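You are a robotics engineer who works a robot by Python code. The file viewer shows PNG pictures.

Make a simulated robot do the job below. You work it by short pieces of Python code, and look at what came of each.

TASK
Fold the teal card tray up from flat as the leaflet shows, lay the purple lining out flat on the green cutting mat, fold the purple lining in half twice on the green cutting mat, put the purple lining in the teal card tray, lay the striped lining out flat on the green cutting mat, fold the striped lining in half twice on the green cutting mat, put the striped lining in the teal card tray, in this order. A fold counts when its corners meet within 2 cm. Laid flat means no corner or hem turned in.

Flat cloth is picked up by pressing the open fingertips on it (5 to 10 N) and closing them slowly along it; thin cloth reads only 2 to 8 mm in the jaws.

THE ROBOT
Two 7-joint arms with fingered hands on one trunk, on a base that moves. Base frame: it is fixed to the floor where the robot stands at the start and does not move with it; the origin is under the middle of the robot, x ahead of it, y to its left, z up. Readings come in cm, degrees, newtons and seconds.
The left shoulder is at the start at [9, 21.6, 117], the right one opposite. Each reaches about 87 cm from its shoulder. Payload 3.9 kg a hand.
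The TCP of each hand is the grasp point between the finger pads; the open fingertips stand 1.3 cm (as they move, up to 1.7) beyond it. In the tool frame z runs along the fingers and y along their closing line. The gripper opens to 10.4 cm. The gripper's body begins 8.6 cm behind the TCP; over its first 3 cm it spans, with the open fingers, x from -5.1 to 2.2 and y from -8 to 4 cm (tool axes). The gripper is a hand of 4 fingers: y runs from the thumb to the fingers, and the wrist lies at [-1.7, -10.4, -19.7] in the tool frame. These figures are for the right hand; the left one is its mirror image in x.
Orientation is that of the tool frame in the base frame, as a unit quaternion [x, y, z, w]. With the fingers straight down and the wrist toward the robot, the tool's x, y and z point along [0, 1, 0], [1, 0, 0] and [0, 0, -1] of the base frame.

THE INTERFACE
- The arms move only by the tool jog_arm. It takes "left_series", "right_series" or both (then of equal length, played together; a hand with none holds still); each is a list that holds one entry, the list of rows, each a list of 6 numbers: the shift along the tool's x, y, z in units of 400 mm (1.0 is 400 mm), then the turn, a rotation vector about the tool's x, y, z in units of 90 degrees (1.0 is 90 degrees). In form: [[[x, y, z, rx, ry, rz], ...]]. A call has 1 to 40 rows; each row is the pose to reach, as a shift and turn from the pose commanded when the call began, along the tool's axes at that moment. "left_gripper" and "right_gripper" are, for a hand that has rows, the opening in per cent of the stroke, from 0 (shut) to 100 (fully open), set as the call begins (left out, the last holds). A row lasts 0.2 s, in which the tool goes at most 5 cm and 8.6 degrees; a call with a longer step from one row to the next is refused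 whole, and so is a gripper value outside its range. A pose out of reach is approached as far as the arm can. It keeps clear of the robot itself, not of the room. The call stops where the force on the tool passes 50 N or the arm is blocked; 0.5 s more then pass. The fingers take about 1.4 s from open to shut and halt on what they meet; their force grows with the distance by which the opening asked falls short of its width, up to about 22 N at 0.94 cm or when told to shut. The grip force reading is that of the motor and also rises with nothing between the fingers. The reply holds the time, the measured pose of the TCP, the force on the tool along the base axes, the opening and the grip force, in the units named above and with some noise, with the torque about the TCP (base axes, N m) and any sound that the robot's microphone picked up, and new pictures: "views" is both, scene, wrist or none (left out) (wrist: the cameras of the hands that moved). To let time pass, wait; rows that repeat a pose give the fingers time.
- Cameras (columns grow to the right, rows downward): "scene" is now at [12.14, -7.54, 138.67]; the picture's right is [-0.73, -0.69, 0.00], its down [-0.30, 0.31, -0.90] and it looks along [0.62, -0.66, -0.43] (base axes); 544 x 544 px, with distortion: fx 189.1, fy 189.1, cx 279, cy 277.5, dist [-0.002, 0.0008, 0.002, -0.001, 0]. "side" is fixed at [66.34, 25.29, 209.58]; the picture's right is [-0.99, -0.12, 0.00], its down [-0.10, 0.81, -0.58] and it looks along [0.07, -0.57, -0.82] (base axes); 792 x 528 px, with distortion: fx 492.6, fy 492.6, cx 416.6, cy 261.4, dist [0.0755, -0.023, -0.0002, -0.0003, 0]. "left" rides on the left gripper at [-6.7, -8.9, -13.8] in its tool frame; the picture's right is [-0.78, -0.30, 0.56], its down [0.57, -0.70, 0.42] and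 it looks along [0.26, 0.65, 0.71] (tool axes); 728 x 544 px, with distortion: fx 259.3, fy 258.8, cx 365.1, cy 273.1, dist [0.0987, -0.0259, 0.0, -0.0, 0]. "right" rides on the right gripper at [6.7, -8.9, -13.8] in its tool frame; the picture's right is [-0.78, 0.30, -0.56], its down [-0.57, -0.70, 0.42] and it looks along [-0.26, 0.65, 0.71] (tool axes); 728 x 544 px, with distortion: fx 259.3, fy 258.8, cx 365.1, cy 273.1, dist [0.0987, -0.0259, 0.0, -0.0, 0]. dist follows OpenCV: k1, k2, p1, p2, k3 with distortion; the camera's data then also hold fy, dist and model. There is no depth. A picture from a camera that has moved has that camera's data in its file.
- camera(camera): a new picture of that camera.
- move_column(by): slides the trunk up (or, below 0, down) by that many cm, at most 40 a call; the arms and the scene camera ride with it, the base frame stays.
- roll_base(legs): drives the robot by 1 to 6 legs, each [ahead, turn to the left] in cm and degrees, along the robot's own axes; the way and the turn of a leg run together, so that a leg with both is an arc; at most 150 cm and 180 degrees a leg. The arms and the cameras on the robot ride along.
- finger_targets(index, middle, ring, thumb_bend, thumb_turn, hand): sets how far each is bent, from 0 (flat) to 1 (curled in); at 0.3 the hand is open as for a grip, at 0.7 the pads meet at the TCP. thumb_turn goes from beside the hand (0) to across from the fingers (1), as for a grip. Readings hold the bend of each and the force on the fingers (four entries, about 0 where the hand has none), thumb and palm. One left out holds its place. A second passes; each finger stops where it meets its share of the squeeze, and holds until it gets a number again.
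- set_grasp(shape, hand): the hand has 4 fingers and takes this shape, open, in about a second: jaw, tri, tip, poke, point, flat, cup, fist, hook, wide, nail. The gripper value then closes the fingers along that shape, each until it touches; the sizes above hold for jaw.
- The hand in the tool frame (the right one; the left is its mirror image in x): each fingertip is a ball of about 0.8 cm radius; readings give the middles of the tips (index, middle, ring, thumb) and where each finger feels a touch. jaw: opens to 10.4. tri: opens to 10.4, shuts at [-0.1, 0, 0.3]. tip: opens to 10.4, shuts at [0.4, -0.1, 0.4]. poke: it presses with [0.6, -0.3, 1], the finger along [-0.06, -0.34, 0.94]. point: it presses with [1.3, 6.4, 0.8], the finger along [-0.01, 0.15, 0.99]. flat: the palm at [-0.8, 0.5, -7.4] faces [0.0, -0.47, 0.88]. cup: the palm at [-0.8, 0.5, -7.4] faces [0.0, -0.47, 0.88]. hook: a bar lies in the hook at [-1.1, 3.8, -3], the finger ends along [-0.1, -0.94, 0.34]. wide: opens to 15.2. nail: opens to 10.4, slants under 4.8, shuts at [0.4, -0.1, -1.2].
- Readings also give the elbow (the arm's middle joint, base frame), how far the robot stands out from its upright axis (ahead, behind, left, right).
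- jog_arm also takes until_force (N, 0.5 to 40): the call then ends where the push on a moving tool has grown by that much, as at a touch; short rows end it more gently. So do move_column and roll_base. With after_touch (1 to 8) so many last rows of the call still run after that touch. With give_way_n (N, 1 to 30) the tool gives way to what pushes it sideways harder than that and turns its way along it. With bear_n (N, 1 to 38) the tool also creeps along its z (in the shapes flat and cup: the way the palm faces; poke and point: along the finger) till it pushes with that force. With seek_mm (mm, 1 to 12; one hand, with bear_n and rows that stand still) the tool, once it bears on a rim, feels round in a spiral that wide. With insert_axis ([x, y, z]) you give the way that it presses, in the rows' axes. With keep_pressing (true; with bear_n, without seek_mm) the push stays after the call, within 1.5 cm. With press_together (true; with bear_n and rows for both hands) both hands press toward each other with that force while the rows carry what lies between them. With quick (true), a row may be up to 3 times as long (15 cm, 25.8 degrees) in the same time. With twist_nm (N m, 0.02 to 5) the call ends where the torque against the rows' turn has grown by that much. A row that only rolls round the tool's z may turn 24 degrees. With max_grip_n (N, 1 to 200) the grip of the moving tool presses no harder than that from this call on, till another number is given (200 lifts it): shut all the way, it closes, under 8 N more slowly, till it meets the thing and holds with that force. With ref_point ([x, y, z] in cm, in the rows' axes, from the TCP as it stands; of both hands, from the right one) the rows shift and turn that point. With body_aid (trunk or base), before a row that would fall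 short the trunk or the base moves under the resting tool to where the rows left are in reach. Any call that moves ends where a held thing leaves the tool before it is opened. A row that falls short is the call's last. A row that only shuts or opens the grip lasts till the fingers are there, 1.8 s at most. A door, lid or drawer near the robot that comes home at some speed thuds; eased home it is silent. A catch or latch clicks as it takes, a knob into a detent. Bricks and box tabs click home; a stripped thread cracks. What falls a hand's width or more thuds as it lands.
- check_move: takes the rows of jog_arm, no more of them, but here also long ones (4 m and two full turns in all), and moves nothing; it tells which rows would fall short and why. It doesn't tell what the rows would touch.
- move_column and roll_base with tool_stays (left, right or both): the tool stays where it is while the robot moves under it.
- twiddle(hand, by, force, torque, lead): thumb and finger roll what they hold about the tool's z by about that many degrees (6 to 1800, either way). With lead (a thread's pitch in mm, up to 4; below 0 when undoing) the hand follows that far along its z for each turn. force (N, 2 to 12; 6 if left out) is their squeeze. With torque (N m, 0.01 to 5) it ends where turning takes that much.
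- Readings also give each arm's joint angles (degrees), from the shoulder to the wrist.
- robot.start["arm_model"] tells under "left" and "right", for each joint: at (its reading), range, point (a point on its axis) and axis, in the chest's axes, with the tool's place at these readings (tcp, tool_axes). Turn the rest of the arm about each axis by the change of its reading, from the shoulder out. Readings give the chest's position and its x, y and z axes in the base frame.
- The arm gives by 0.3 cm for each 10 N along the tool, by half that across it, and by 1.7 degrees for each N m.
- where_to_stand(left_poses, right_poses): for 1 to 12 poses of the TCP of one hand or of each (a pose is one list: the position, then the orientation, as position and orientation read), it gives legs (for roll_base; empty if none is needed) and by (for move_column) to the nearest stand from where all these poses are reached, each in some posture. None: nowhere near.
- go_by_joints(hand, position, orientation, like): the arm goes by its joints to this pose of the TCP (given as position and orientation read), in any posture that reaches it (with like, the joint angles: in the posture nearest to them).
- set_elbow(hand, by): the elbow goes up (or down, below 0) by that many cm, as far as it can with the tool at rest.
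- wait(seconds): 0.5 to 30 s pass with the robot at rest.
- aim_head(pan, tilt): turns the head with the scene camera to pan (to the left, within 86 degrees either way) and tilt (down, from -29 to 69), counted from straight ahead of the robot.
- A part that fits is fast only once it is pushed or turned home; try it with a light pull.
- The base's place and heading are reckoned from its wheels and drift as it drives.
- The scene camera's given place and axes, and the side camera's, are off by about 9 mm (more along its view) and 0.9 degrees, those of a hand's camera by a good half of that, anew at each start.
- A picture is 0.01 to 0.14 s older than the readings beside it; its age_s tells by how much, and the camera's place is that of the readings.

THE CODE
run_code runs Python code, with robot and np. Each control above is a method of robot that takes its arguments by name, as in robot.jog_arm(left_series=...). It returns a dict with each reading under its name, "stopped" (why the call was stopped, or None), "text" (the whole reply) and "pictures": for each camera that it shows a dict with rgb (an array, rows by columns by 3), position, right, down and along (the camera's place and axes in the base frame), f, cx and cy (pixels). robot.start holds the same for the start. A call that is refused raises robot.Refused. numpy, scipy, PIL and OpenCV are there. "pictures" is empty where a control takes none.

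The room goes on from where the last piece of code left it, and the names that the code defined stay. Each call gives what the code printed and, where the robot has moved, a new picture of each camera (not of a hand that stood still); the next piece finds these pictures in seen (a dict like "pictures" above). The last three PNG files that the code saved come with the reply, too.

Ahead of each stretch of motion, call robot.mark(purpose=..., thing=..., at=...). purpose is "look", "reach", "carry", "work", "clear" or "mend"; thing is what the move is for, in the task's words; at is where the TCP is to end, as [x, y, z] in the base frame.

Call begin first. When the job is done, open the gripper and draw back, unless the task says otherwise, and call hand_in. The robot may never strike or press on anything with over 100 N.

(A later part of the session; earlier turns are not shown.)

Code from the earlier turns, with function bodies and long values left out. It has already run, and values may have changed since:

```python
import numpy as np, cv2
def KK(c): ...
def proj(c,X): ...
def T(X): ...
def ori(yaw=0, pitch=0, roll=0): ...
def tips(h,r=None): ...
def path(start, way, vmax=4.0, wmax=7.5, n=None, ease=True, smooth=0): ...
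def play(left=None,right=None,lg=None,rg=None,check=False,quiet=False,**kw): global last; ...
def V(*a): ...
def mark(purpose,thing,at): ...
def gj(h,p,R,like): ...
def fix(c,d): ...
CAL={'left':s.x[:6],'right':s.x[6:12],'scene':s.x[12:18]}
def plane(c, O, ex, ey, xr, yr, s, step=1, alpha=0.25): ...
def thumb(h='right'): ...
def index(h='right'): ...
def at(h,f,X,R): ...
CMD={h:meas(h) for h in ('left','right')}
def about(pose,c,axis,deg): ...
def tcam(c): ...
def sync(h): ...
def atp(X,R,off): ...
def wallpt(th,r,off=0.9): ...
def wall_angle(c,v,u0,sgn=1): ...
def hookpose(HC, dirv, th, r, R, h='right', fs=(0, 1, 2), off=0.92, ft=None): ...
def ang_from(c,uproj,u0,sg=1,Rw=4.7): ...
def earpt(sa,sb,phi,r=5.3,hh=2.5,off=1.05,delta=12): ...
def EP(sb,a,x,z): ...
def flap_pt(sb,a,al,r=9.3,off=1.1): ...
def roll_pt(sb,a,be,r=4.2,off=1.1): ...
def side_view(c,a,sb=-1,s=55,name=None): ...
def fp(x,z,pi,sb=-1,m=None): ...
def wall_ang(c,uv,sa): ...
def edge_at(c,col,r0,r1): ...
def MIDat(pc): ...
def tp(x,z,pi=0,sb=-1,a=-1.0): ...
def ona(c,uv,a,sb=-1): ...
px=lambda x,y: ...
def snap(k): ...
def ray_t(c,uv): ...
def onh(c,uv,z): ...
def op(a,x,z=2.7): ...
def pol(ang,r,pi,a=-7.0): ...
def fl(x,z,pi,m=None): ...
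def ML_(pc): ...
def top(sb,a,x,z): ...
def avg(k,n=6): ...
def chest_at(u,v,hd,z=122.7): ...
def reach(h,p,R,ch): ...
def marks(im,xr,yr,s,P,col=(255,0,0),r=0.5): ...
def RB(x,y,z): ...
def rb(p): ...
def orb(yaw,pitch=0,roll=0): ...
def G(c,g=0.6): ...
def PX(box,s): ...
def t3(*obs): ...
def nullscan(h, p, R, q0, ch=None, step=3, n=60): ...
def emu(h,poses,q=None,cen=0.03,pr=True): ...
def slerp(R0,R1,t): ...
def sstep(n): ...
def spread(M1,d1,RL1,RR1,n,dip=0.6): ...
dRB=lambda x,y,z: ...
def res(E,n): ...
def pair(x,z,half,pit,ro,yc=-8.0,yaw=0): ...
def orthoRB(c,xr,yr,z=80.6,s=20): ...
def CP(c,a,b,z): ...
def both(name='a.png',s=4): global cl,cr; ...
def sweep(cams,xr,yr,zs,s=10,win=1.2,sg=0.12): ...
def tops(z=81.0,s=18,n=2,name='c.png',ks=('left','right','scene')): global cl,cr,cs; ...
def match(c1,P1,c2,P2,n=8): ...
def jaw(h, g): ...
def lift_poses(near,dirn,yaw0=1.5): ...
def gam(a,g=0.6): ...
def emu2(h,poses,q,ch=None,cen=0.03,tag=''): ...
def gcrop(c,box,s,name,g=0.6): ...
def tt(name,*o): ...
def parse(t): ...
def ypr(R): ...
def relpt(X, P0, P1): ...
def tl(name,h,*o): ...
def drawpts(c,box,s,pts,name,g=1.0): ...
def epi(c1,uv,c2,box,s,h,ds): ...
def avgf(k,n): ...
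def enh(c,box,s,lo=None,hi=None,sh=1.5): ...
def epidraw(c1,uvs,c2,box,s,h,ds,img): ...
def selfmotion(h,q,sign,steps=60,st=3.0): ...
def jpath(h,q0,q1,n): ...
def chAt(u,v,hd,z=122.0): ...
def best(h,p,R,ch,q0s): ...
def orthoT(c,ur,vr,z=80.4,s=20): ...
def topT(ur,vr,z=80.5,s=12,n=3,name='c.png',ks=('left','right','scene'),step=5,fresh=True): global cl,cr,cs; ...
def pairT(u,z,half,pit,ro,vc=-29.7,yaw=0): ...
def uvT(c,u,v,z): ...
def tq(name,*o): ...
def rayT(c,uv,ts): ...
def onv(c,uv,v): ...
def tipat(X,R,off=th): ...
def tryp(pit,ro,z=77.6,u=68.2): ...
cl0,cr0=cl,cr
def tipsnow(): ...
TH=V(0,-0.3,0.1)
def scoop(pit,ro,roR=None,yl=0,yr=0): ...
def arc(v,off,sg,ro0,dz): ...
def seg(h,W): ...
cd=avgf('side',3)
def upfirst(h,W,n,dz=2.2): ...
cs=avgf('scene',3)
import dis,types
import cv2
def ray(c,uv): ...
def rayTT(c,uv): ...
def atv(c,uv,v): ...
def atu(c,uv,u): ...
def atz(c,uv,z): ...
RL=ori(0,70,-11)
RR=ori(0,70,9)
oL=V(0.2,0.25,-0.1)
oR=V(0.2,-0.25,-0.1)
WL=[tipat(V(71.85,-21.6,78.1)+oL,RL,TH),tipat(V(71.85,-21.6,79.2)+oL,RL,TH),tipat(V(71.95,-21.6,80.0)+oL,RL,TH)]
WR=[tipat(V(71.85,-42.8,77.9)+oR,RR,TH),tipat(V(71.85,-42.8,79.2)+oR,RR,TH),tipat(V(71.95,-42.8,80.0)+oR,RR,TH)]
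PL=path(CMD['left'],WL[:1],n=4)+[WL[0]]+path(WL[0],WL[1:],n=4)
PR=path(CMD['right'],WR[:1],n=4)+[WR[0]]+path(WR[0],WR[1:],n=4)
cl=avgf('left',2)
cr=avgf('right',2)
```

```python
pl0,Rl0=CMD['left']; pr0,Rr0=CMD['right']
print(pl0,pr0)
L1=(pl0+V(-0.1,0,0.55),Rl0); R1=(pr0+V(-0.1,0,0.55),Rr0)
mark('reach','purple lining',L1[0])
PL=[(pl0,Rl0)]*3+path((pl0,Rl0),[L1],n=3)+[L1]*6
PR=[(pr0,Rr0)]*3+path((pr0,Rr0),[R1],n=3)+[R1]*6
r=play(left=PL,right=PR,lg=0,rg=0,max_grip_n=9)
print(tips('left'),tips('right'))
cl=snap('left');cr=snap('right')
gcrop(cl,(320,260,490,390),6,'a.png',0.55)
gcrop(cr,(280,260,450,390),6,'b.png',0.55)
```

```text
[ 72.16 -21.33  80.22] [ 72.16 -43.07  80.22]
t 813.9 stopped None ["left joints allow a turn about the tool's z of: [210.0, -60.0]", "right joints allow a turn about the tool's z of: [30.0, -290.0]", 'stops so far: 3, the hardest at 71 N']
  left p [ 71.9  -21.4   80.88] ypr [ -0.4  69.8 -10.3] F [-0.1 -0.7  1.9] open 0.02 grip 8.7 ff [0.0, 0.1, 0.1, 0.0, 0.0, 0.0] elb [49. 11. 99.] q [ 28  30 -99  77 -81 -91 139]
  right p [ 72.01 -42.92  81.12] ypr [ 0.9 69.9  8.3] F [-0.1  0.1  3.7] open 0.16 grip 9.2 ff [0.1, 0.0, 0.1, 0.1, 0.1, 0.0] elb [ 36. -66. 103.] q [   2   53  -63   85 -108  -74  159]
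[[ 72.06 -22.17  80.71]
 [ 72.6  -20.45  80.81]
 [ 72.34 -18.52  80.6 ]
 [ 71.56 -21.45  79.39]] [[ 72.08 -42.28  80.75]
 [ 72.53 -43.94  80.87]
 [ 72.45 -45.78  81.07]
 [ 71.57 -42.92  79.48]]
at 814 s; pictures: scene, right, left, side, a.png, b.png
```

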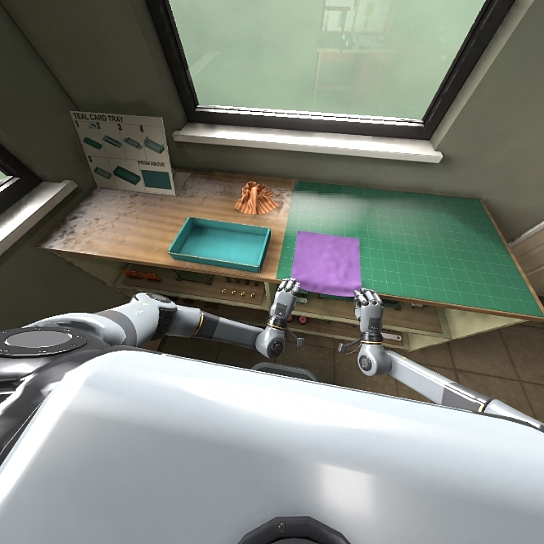

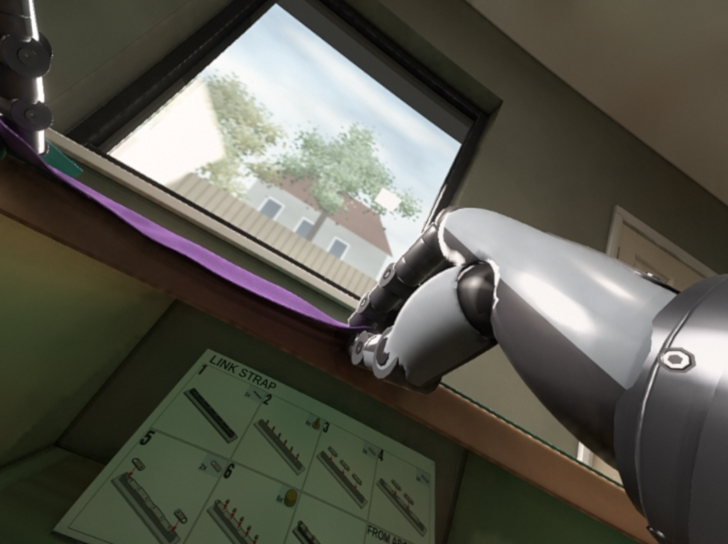

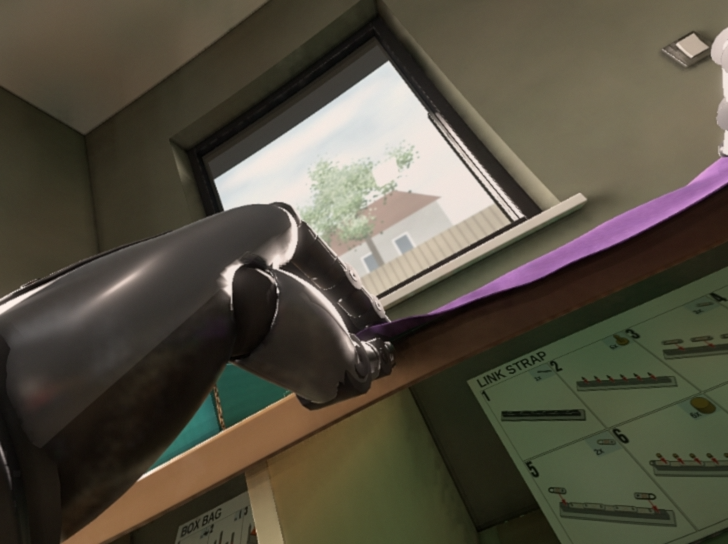

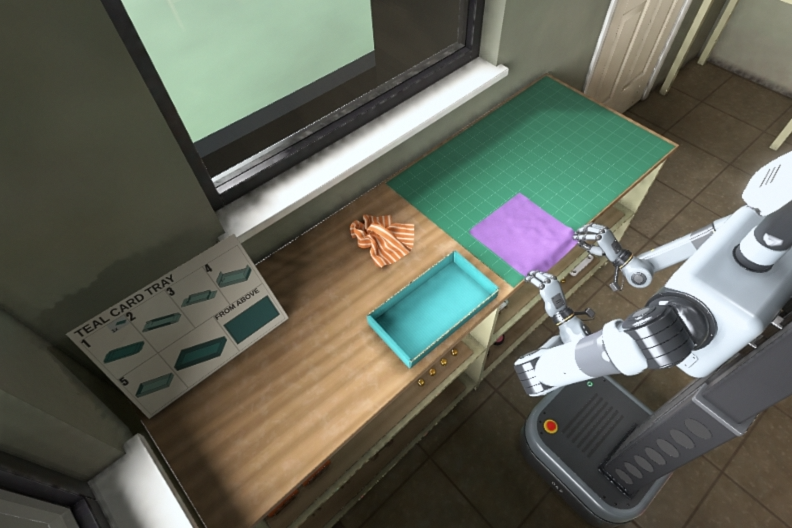

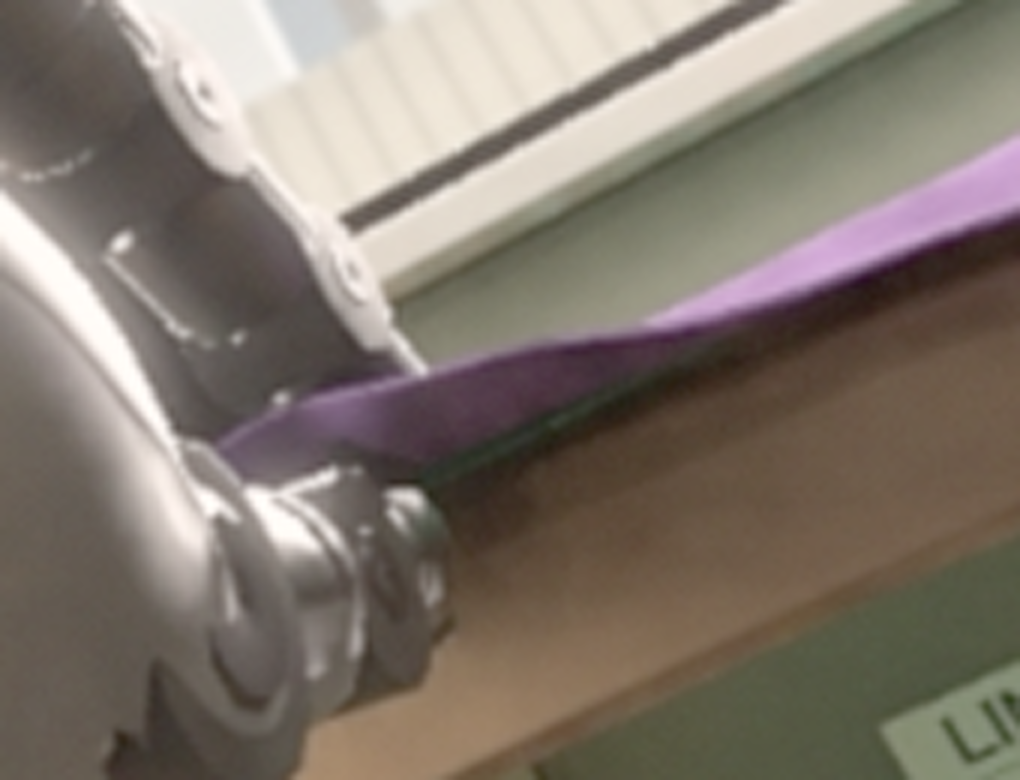

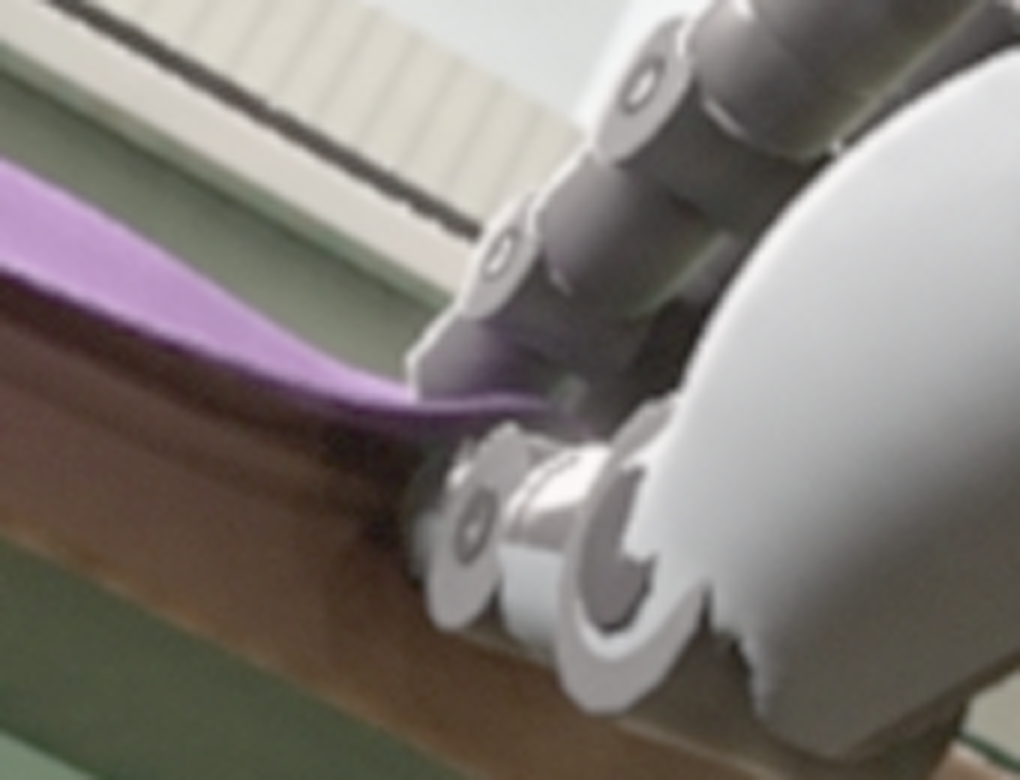

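```python
def pr_(u,z,pit,vl,vr,rl=-10.5,rr=9):
    return (V(u,vl,z),ori(0,pit,rl)),(V(u,vr,z),ori(0,pit,rr))
S=[pr_(72.2,82.6,68,-21.4,-43.0),pr_(74.8,85.8,52,-21.5,-42.9),pr_(79.5,88.6,32,-21.5,-42.8)]
S2=[pr_(85,90,14,-21.5,-42.8),pr_(91,88,0,-21.4,-42.8),pr_(95.5,84.5,-8,-21.3,-42.9),pr_(97,82,-10,-21.3,-42.9)]
PL=path(CMD['left'],[s[0] for s in S+S2],n=26,smooth=1); PR=path(CMD['right'],[s[1] for s in S+S2],n=26,smooth=1)
r=play(left=PL,right=PR,check=True,quiet=True)
mark('work','purple lining',V(97,-21.3,82))
PL=path(CMD['left'],[s[0] for s in S],n=10,smooth=1); PR=path(CMD['right'],[s[1] for s in S],n=10,smooth=1)
r=play(left=PL,right=PR,max_grip_n=8)
```

```text
every row is in reach
left fingertips at the last pose, as now bent (base frame): [[59.9, -79.2, 81.9], [61.2, -78.0, 81.3], [62.2, -76.5, 81.5], [59.3, -77.8, 82.1]]
right fingertips at the last pose, as now bent (base frame): [[46.9, -94.5, 82.0], [46.0, -95.9, 81.5], [44.9, -97.4, 81.6], [45.4, -94.1, 82.2]]
t 816.5 stopped None ["left joints allow a turn about the tool's z of: [320.0, -100.0]", "right joints allow a turn about the tool's z of: [130.0, -30.0]", 'stops so far: 3, the hardest at 71 N']
  left p [ 79.5  -21.59  88.59] ypr [  0.1  31.6 -10.5] F [-0.3  0.   0.3] open 0.0 grip 8.9 ff [0.1, 0.0, 0.0, 0.0, 0.0, 0.0] elb [ 53.  16. 106.] q [ 38  46 -84 114 -31 -69 111]
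  right p [ 79.6  -42.79  88.66] ypr [ 0.7 31.8  9. ] F [ 0.3 -0.  -0.4] open 0.15 grip 7.7 ff [0.1, 0.1, 0.0, 0.1, 0.0, 0.0] elb [ 39. -71. 112.] q [ 10  73 -56 118 -42 -40 118]
at 817 s; pictures: scene, right, left, side
```

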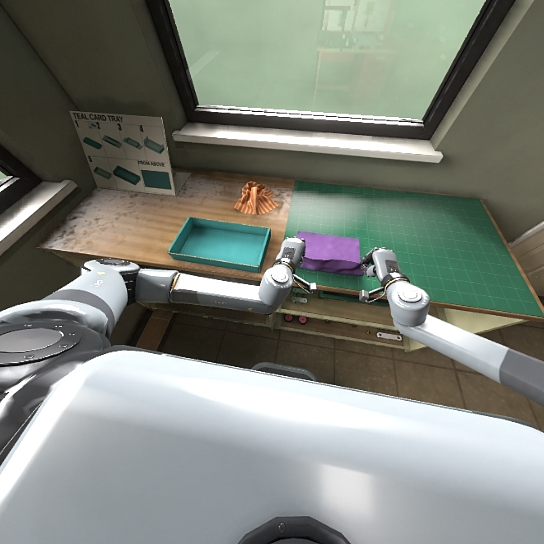

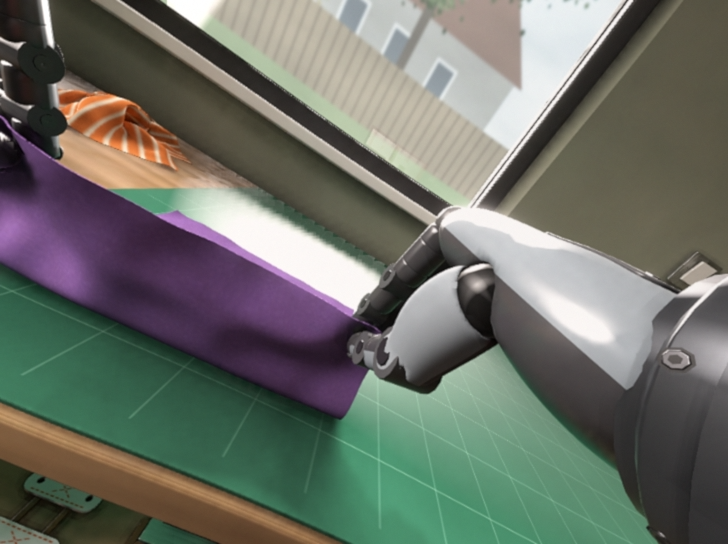

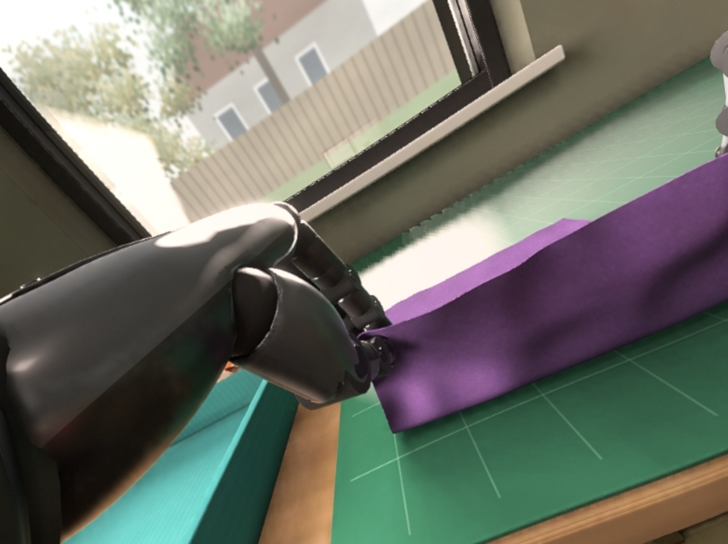

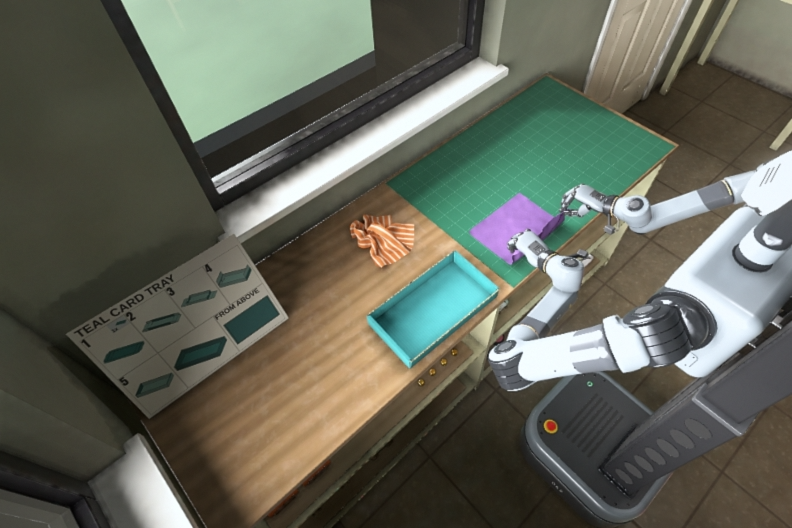

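```python
print('FL',atz(fix(seen['right'],CAL['right']) if 'right' in CAL else seen['right'],(176,211),80.6),'FR',atz(fix(seen['left'],CAL['left']) if 'left' in CAL else seen['left'],(563,219),80.6))
S2=[pr_(85,89.8,14,-21.5,-42.8),pr_(90.5,87.8,1,-21.4,-42.8),pr_(94.3,84.2,-7,-21.3,-42.9)]
PL=path(CMD['left'],[s[0] for s in S2],n=11,smooth=1); PR=path(CMD['right'],[s[1] for s in S2],n=11,smooth=1)
r=play(left=PL,right=PR)
topT((75,110),(-52,-12),z=80.6,s=12,n=1,name='c.png')
gcrop(cl,(300,220,520,420),5,'a.png',0.6)
gcrop(cr,(230,220,450,420),5,'b.png',0.6)
```

```text
FL [ 97.5  -19.32  80.6 ] FR [ 97.05 -44.25  80.6 ]
t 819.5 stopped None ["left joints allow a turn about the tool's z of: [40.0, -70.0]", "right joints allow a turn about the tool's z of: [100.0, -70.0]", 'stops so far: 3, the hardest at 71 N']
  left p [ 94.38 -21.41  84.23] ypr [  0.1  -7.4 -10.4] F [-0.1 -1.4 -0.4] open 0.0 grip 7.7 ff [0.1, 0.0, 0.0, 0.1, 0.0, 0.1] elb [ 62.   8. 112.] q [ 61  32 -76  77  45 -53  74]
  right p [ 94.25 -42.92  84.15] ypr [ 0.5 -7.   8.9] F [-0.3  0.7 -0.4] open 0.16 grip 8.1 ff [0.1, 0.1, 0.1, 0.0, 0.0, 0.0] elb [ 57. -63. 116.] q [ 57  56 -77  86  56 -43  58]
at 820 s; pictures: scene, right, left, side, c.png, a.png, b.png
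```

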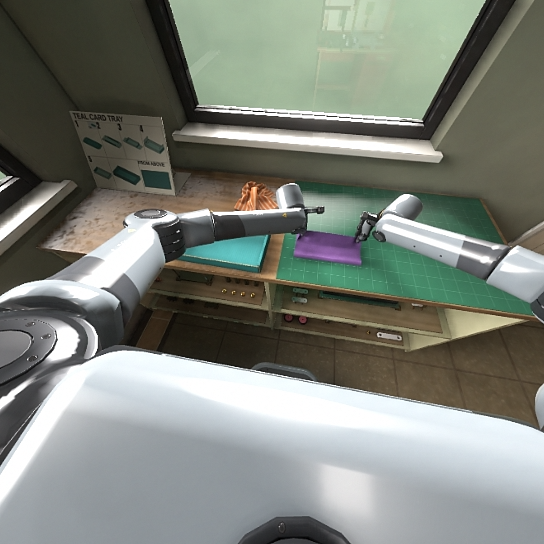

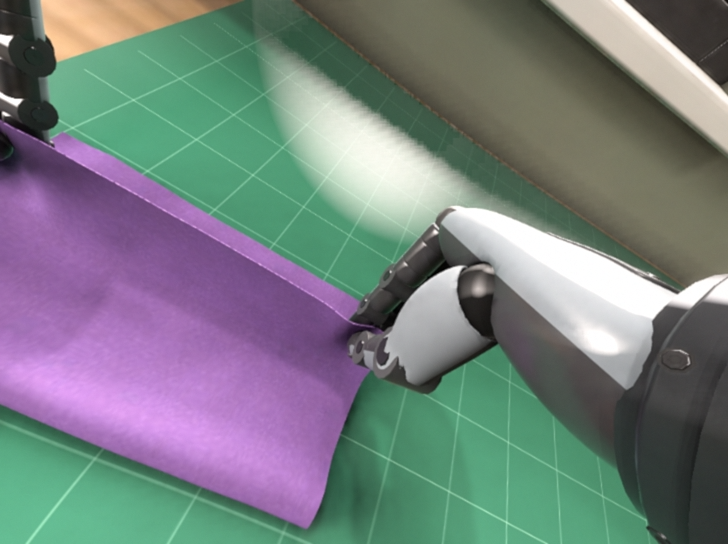

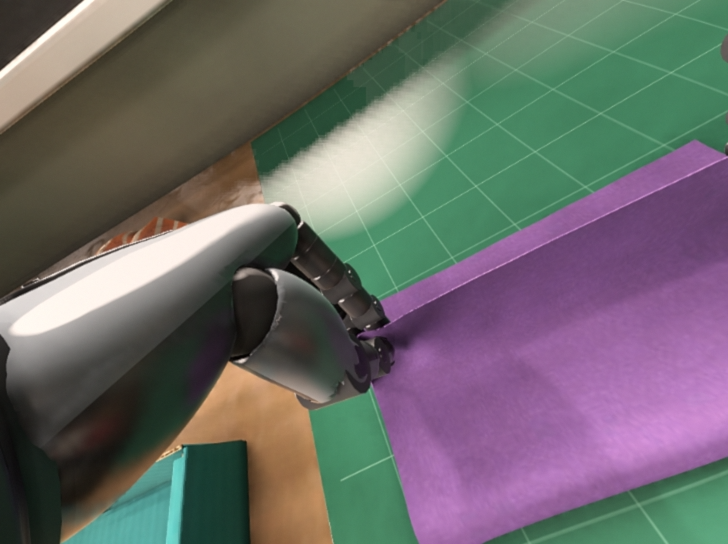

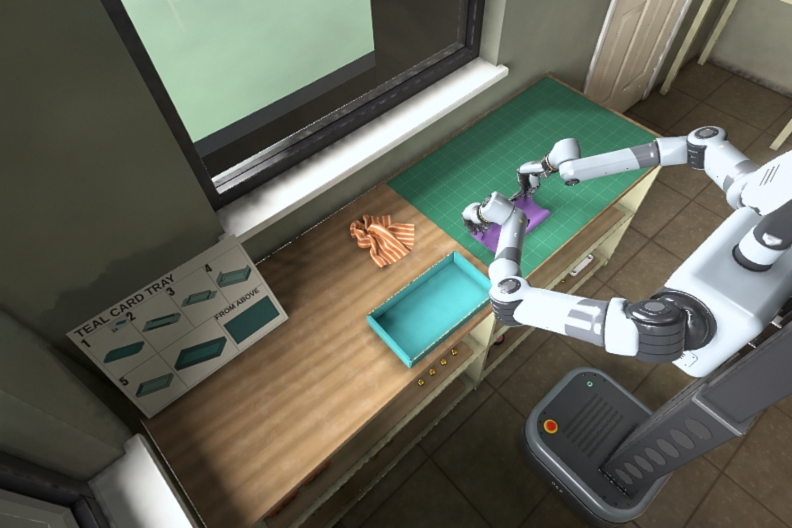

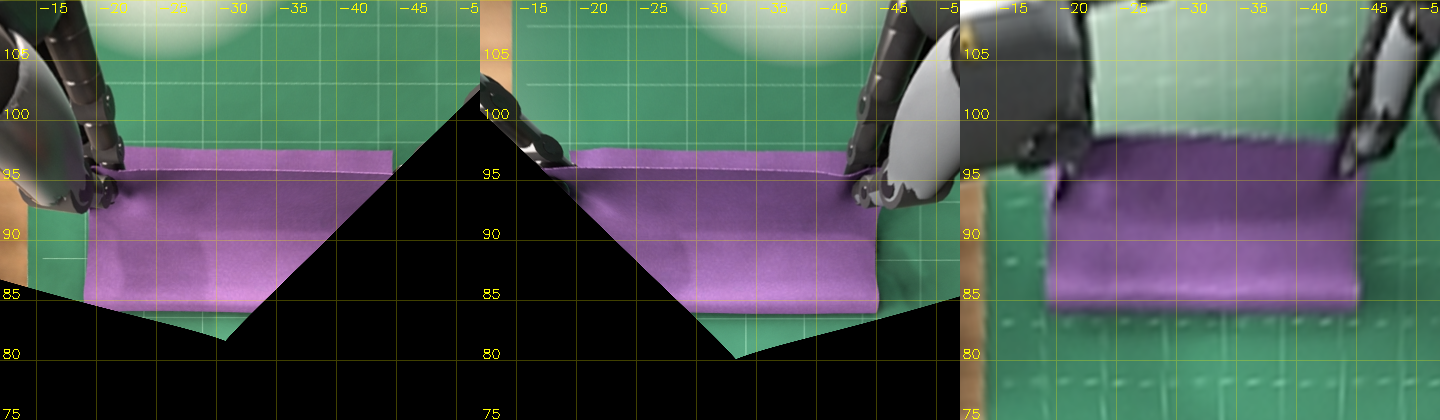

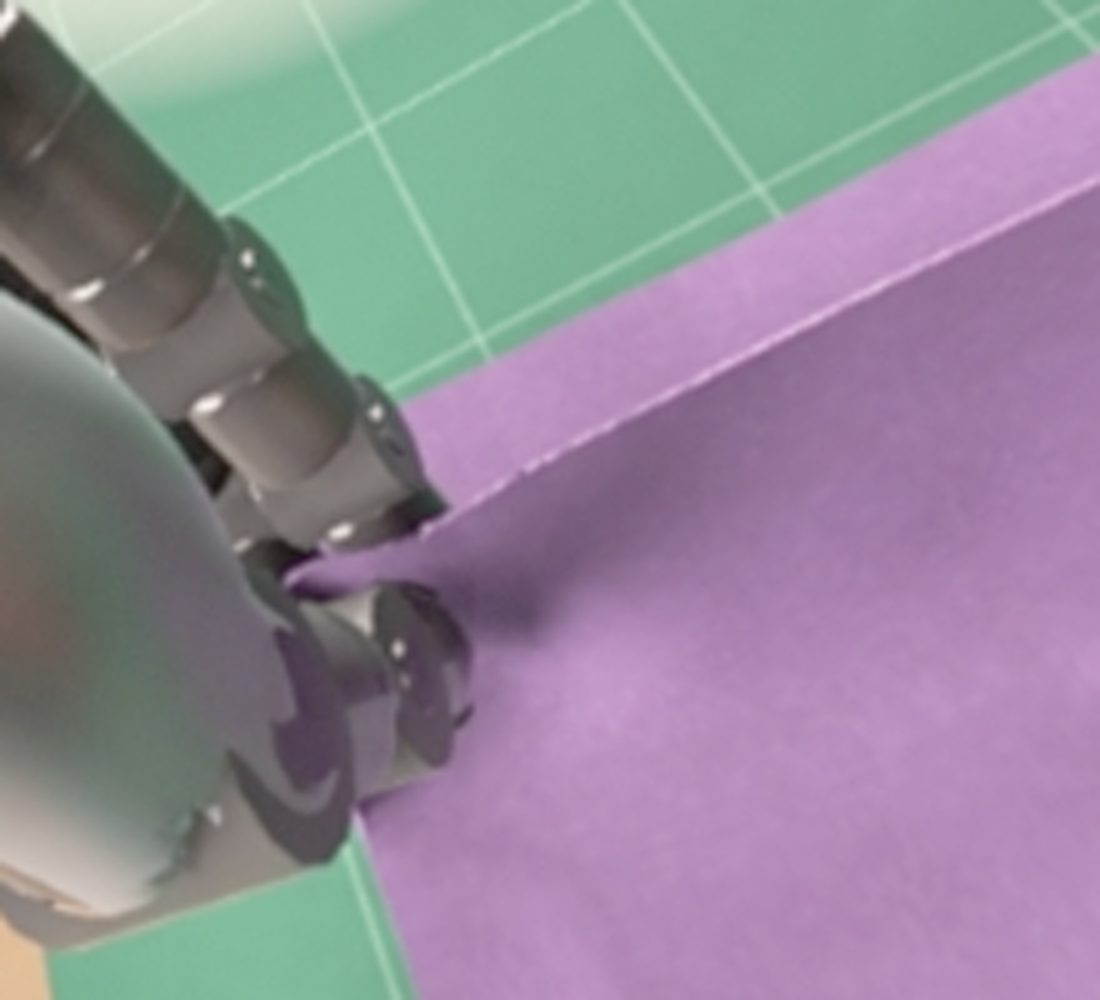

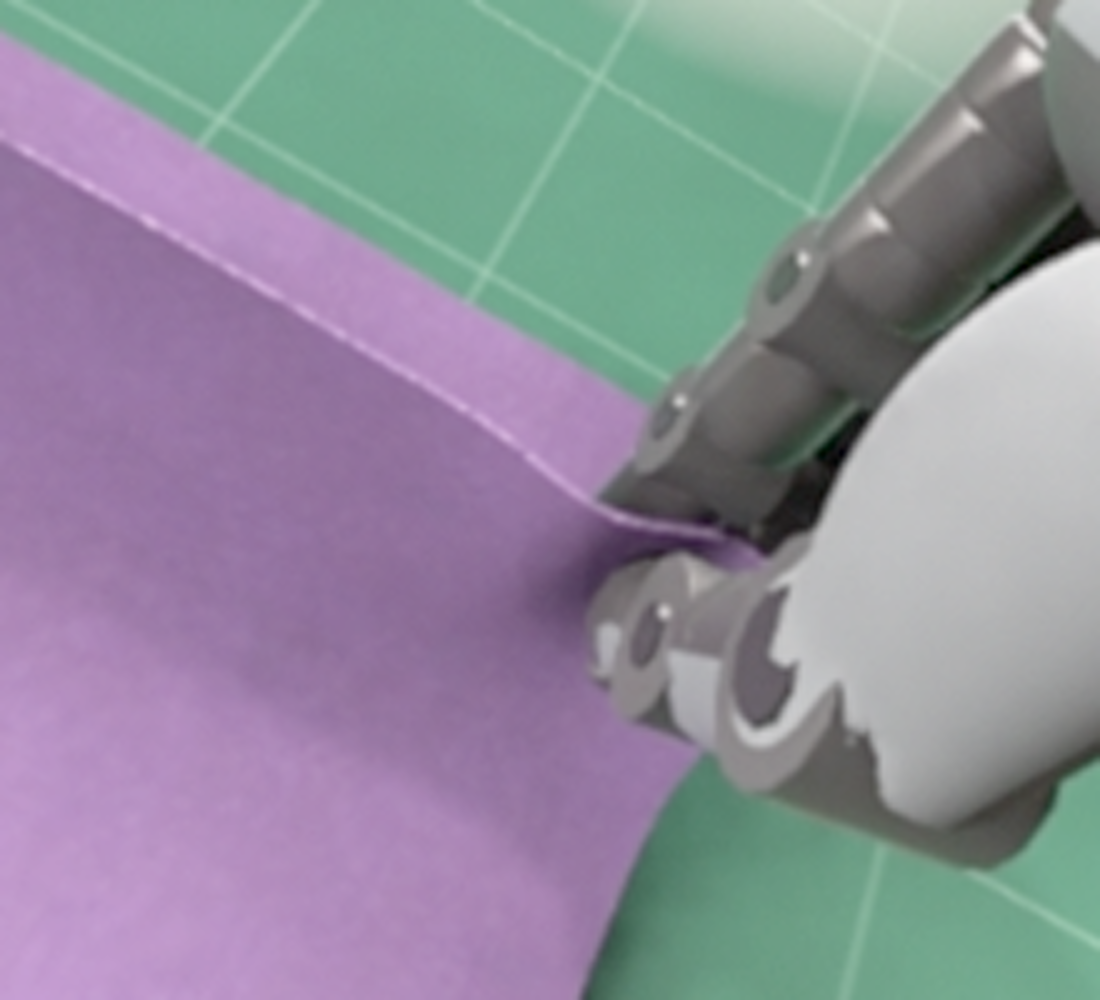

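```python
S3=[pr_(95.3,83.2,-10,-21.25,-42.95),pr_(95.9,82.2,-12,-21.2,-43.0)]
PL=path(CMD['left'],[s[0] for s in S3],n=4,smooth=1); PR=path(CMD['right'],[s[1] for s in S3],n=4,smooth=1)
r=play(left=PL,right=PR)
print(tips('left'),tips('right'))
topT((75,110),(-52,-12),z=80.7,s=12,n=1,name='c.png')
```

```text
t 821.2 stopped None ["left joints allow a turn about the tool's z of: [50.0, -50.0]", "right joints allow a turn about the tool's z of: [80.0, -50.0]", 'stops so far: 3, the hardest at 71 N']
  left p [ 95.9  -21.32  82.3 ] ypr [  0.3 -12.4 -10.5] F [ 0.3 -0.3 -0.2] open 0.0 grip 7.9 ff [0.0, 0.0, 0.0, 0.1, 0.0, 0.0] elb [ 63.   5. 112.] q [ 63  26 -75  64  55 -52  64]
  right p [ 96.   -42.89  82.4 ] ypr [  0.3 -12.    8.7] F [-0.7  0.8 -0.1] open 0.13 grip 8.0 ff [0.1, 0.0, 0.1, 0.0, 0.0, 0.0] elb [ 59. -60. 115.] q [ 60  48 -77  74  66 -45  49]
[[ 95.76 -22.08  82.11]
 [ 95.61 -20.26  81.83]
 [ 95.68 -18.44  81.85]
 [ 94.53 -21.34  82.38]] [[ 95.64 -42.25  82.27]
 [ 95.59 -43.97  82.12]
 [ 96.   -45.76  81.97]
 [ 94.49 -42.9   82.62]]
at 821 s; pictures: scene, right, left, side, c.png
```

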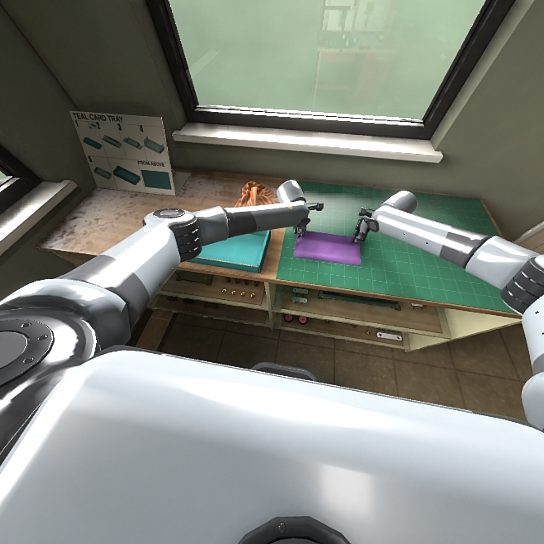

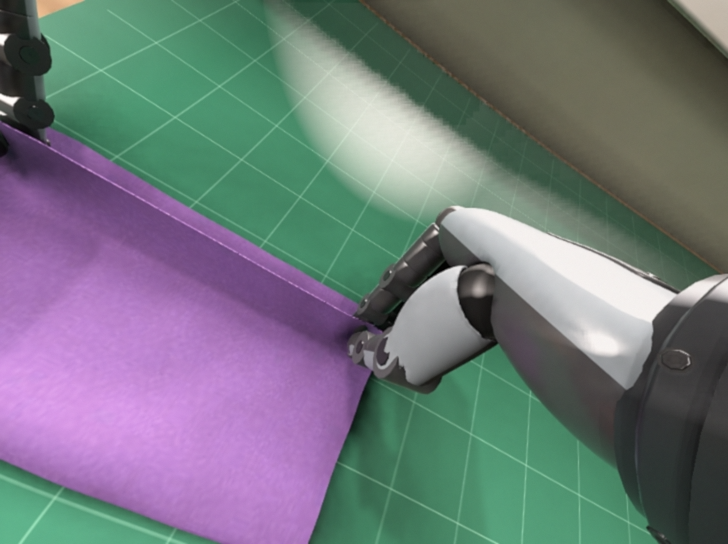

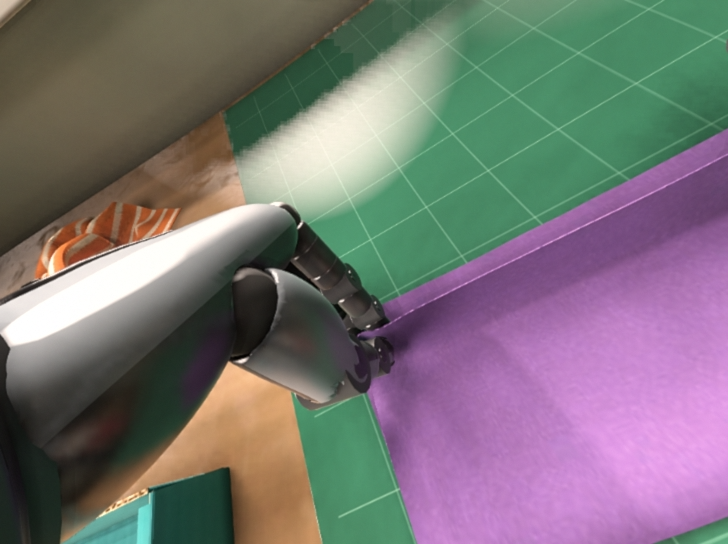

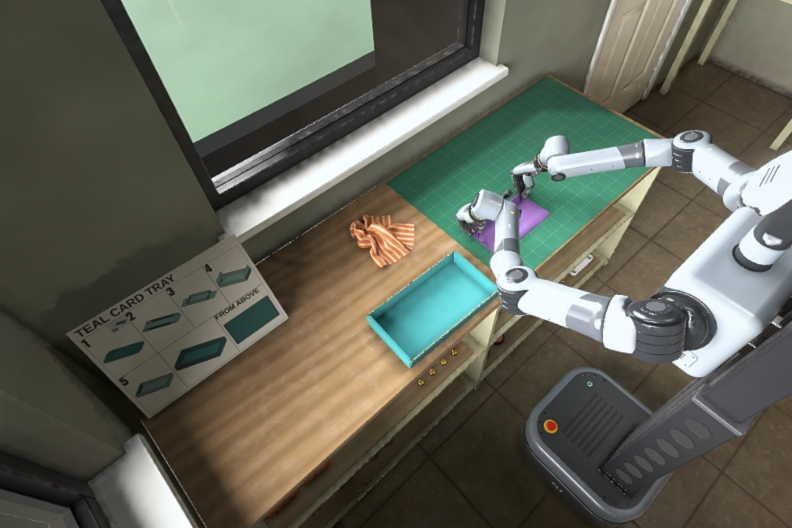

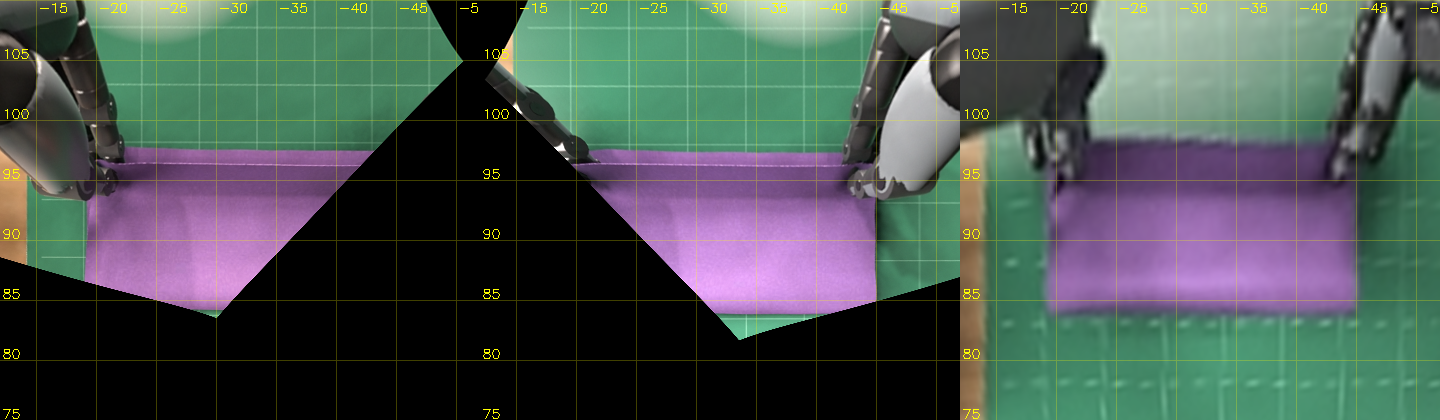

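```python
mark('clear','purple lining',V(95,-21,89))
def rel(h):
    p,R=CMD[h]
    return [(p+V(0.1,0,0.3),R),(p+V(0.2,0,0.7),R),(p+V(0.3,0,1.2),R),(p+V(0.3,0,2.2),R),(p+V(0.1,0,4),R),(p+V(-0.2,0,5.5),R),(p+V(-0.4,0,6.3),R)]
r=play(left=rel('left'),right=rel('right'),lg=40,rg=40,max_grip_n=11)
topT((75,110),(-52,-12),z=80.7,s=12,n=2,name='c.png')
gcrop(cl,(300,220,620,470),4,'a.png',0.7)
gcrop(cr,(130,220,450,470),4,'b.png',0.7)
```

```text
t 823.1 stopped None ["left joints allow a turn about the tool's z of: [70.0, -60.0]", "right joints allow a turn about the tool's z of: [90.0, -60.0]", 'stops so far: 3, the hardest at 71 N']
  left p [ 95.73 -21.21  88.48] ypr [  0.2 -12.3 -10.6] F [-0.1  0.2 -0.5] open 4.14 grip 0.1 ff [0.1, 0.0, 0.0, 0.0, 0.0, 0.1] elb [ 63.   7. 115.] q [ 67  32 -73  74  57 -59  67]
  right p [ 95.56 -42.82  88.6 ] ypr [  0.3 -12.    8.7] F [-0.1  0.2 -0.2] open 4.12 grip 0.0 ff [0.0, 0.0, 0.0, 0.0, 0.0, 0.1] elb [ 58. -62. 118.] q [ 64  55 -76  82  69 -50  51]
at 823 s; pictures: scene, right, left, side, c.png, a.png, b.png
```

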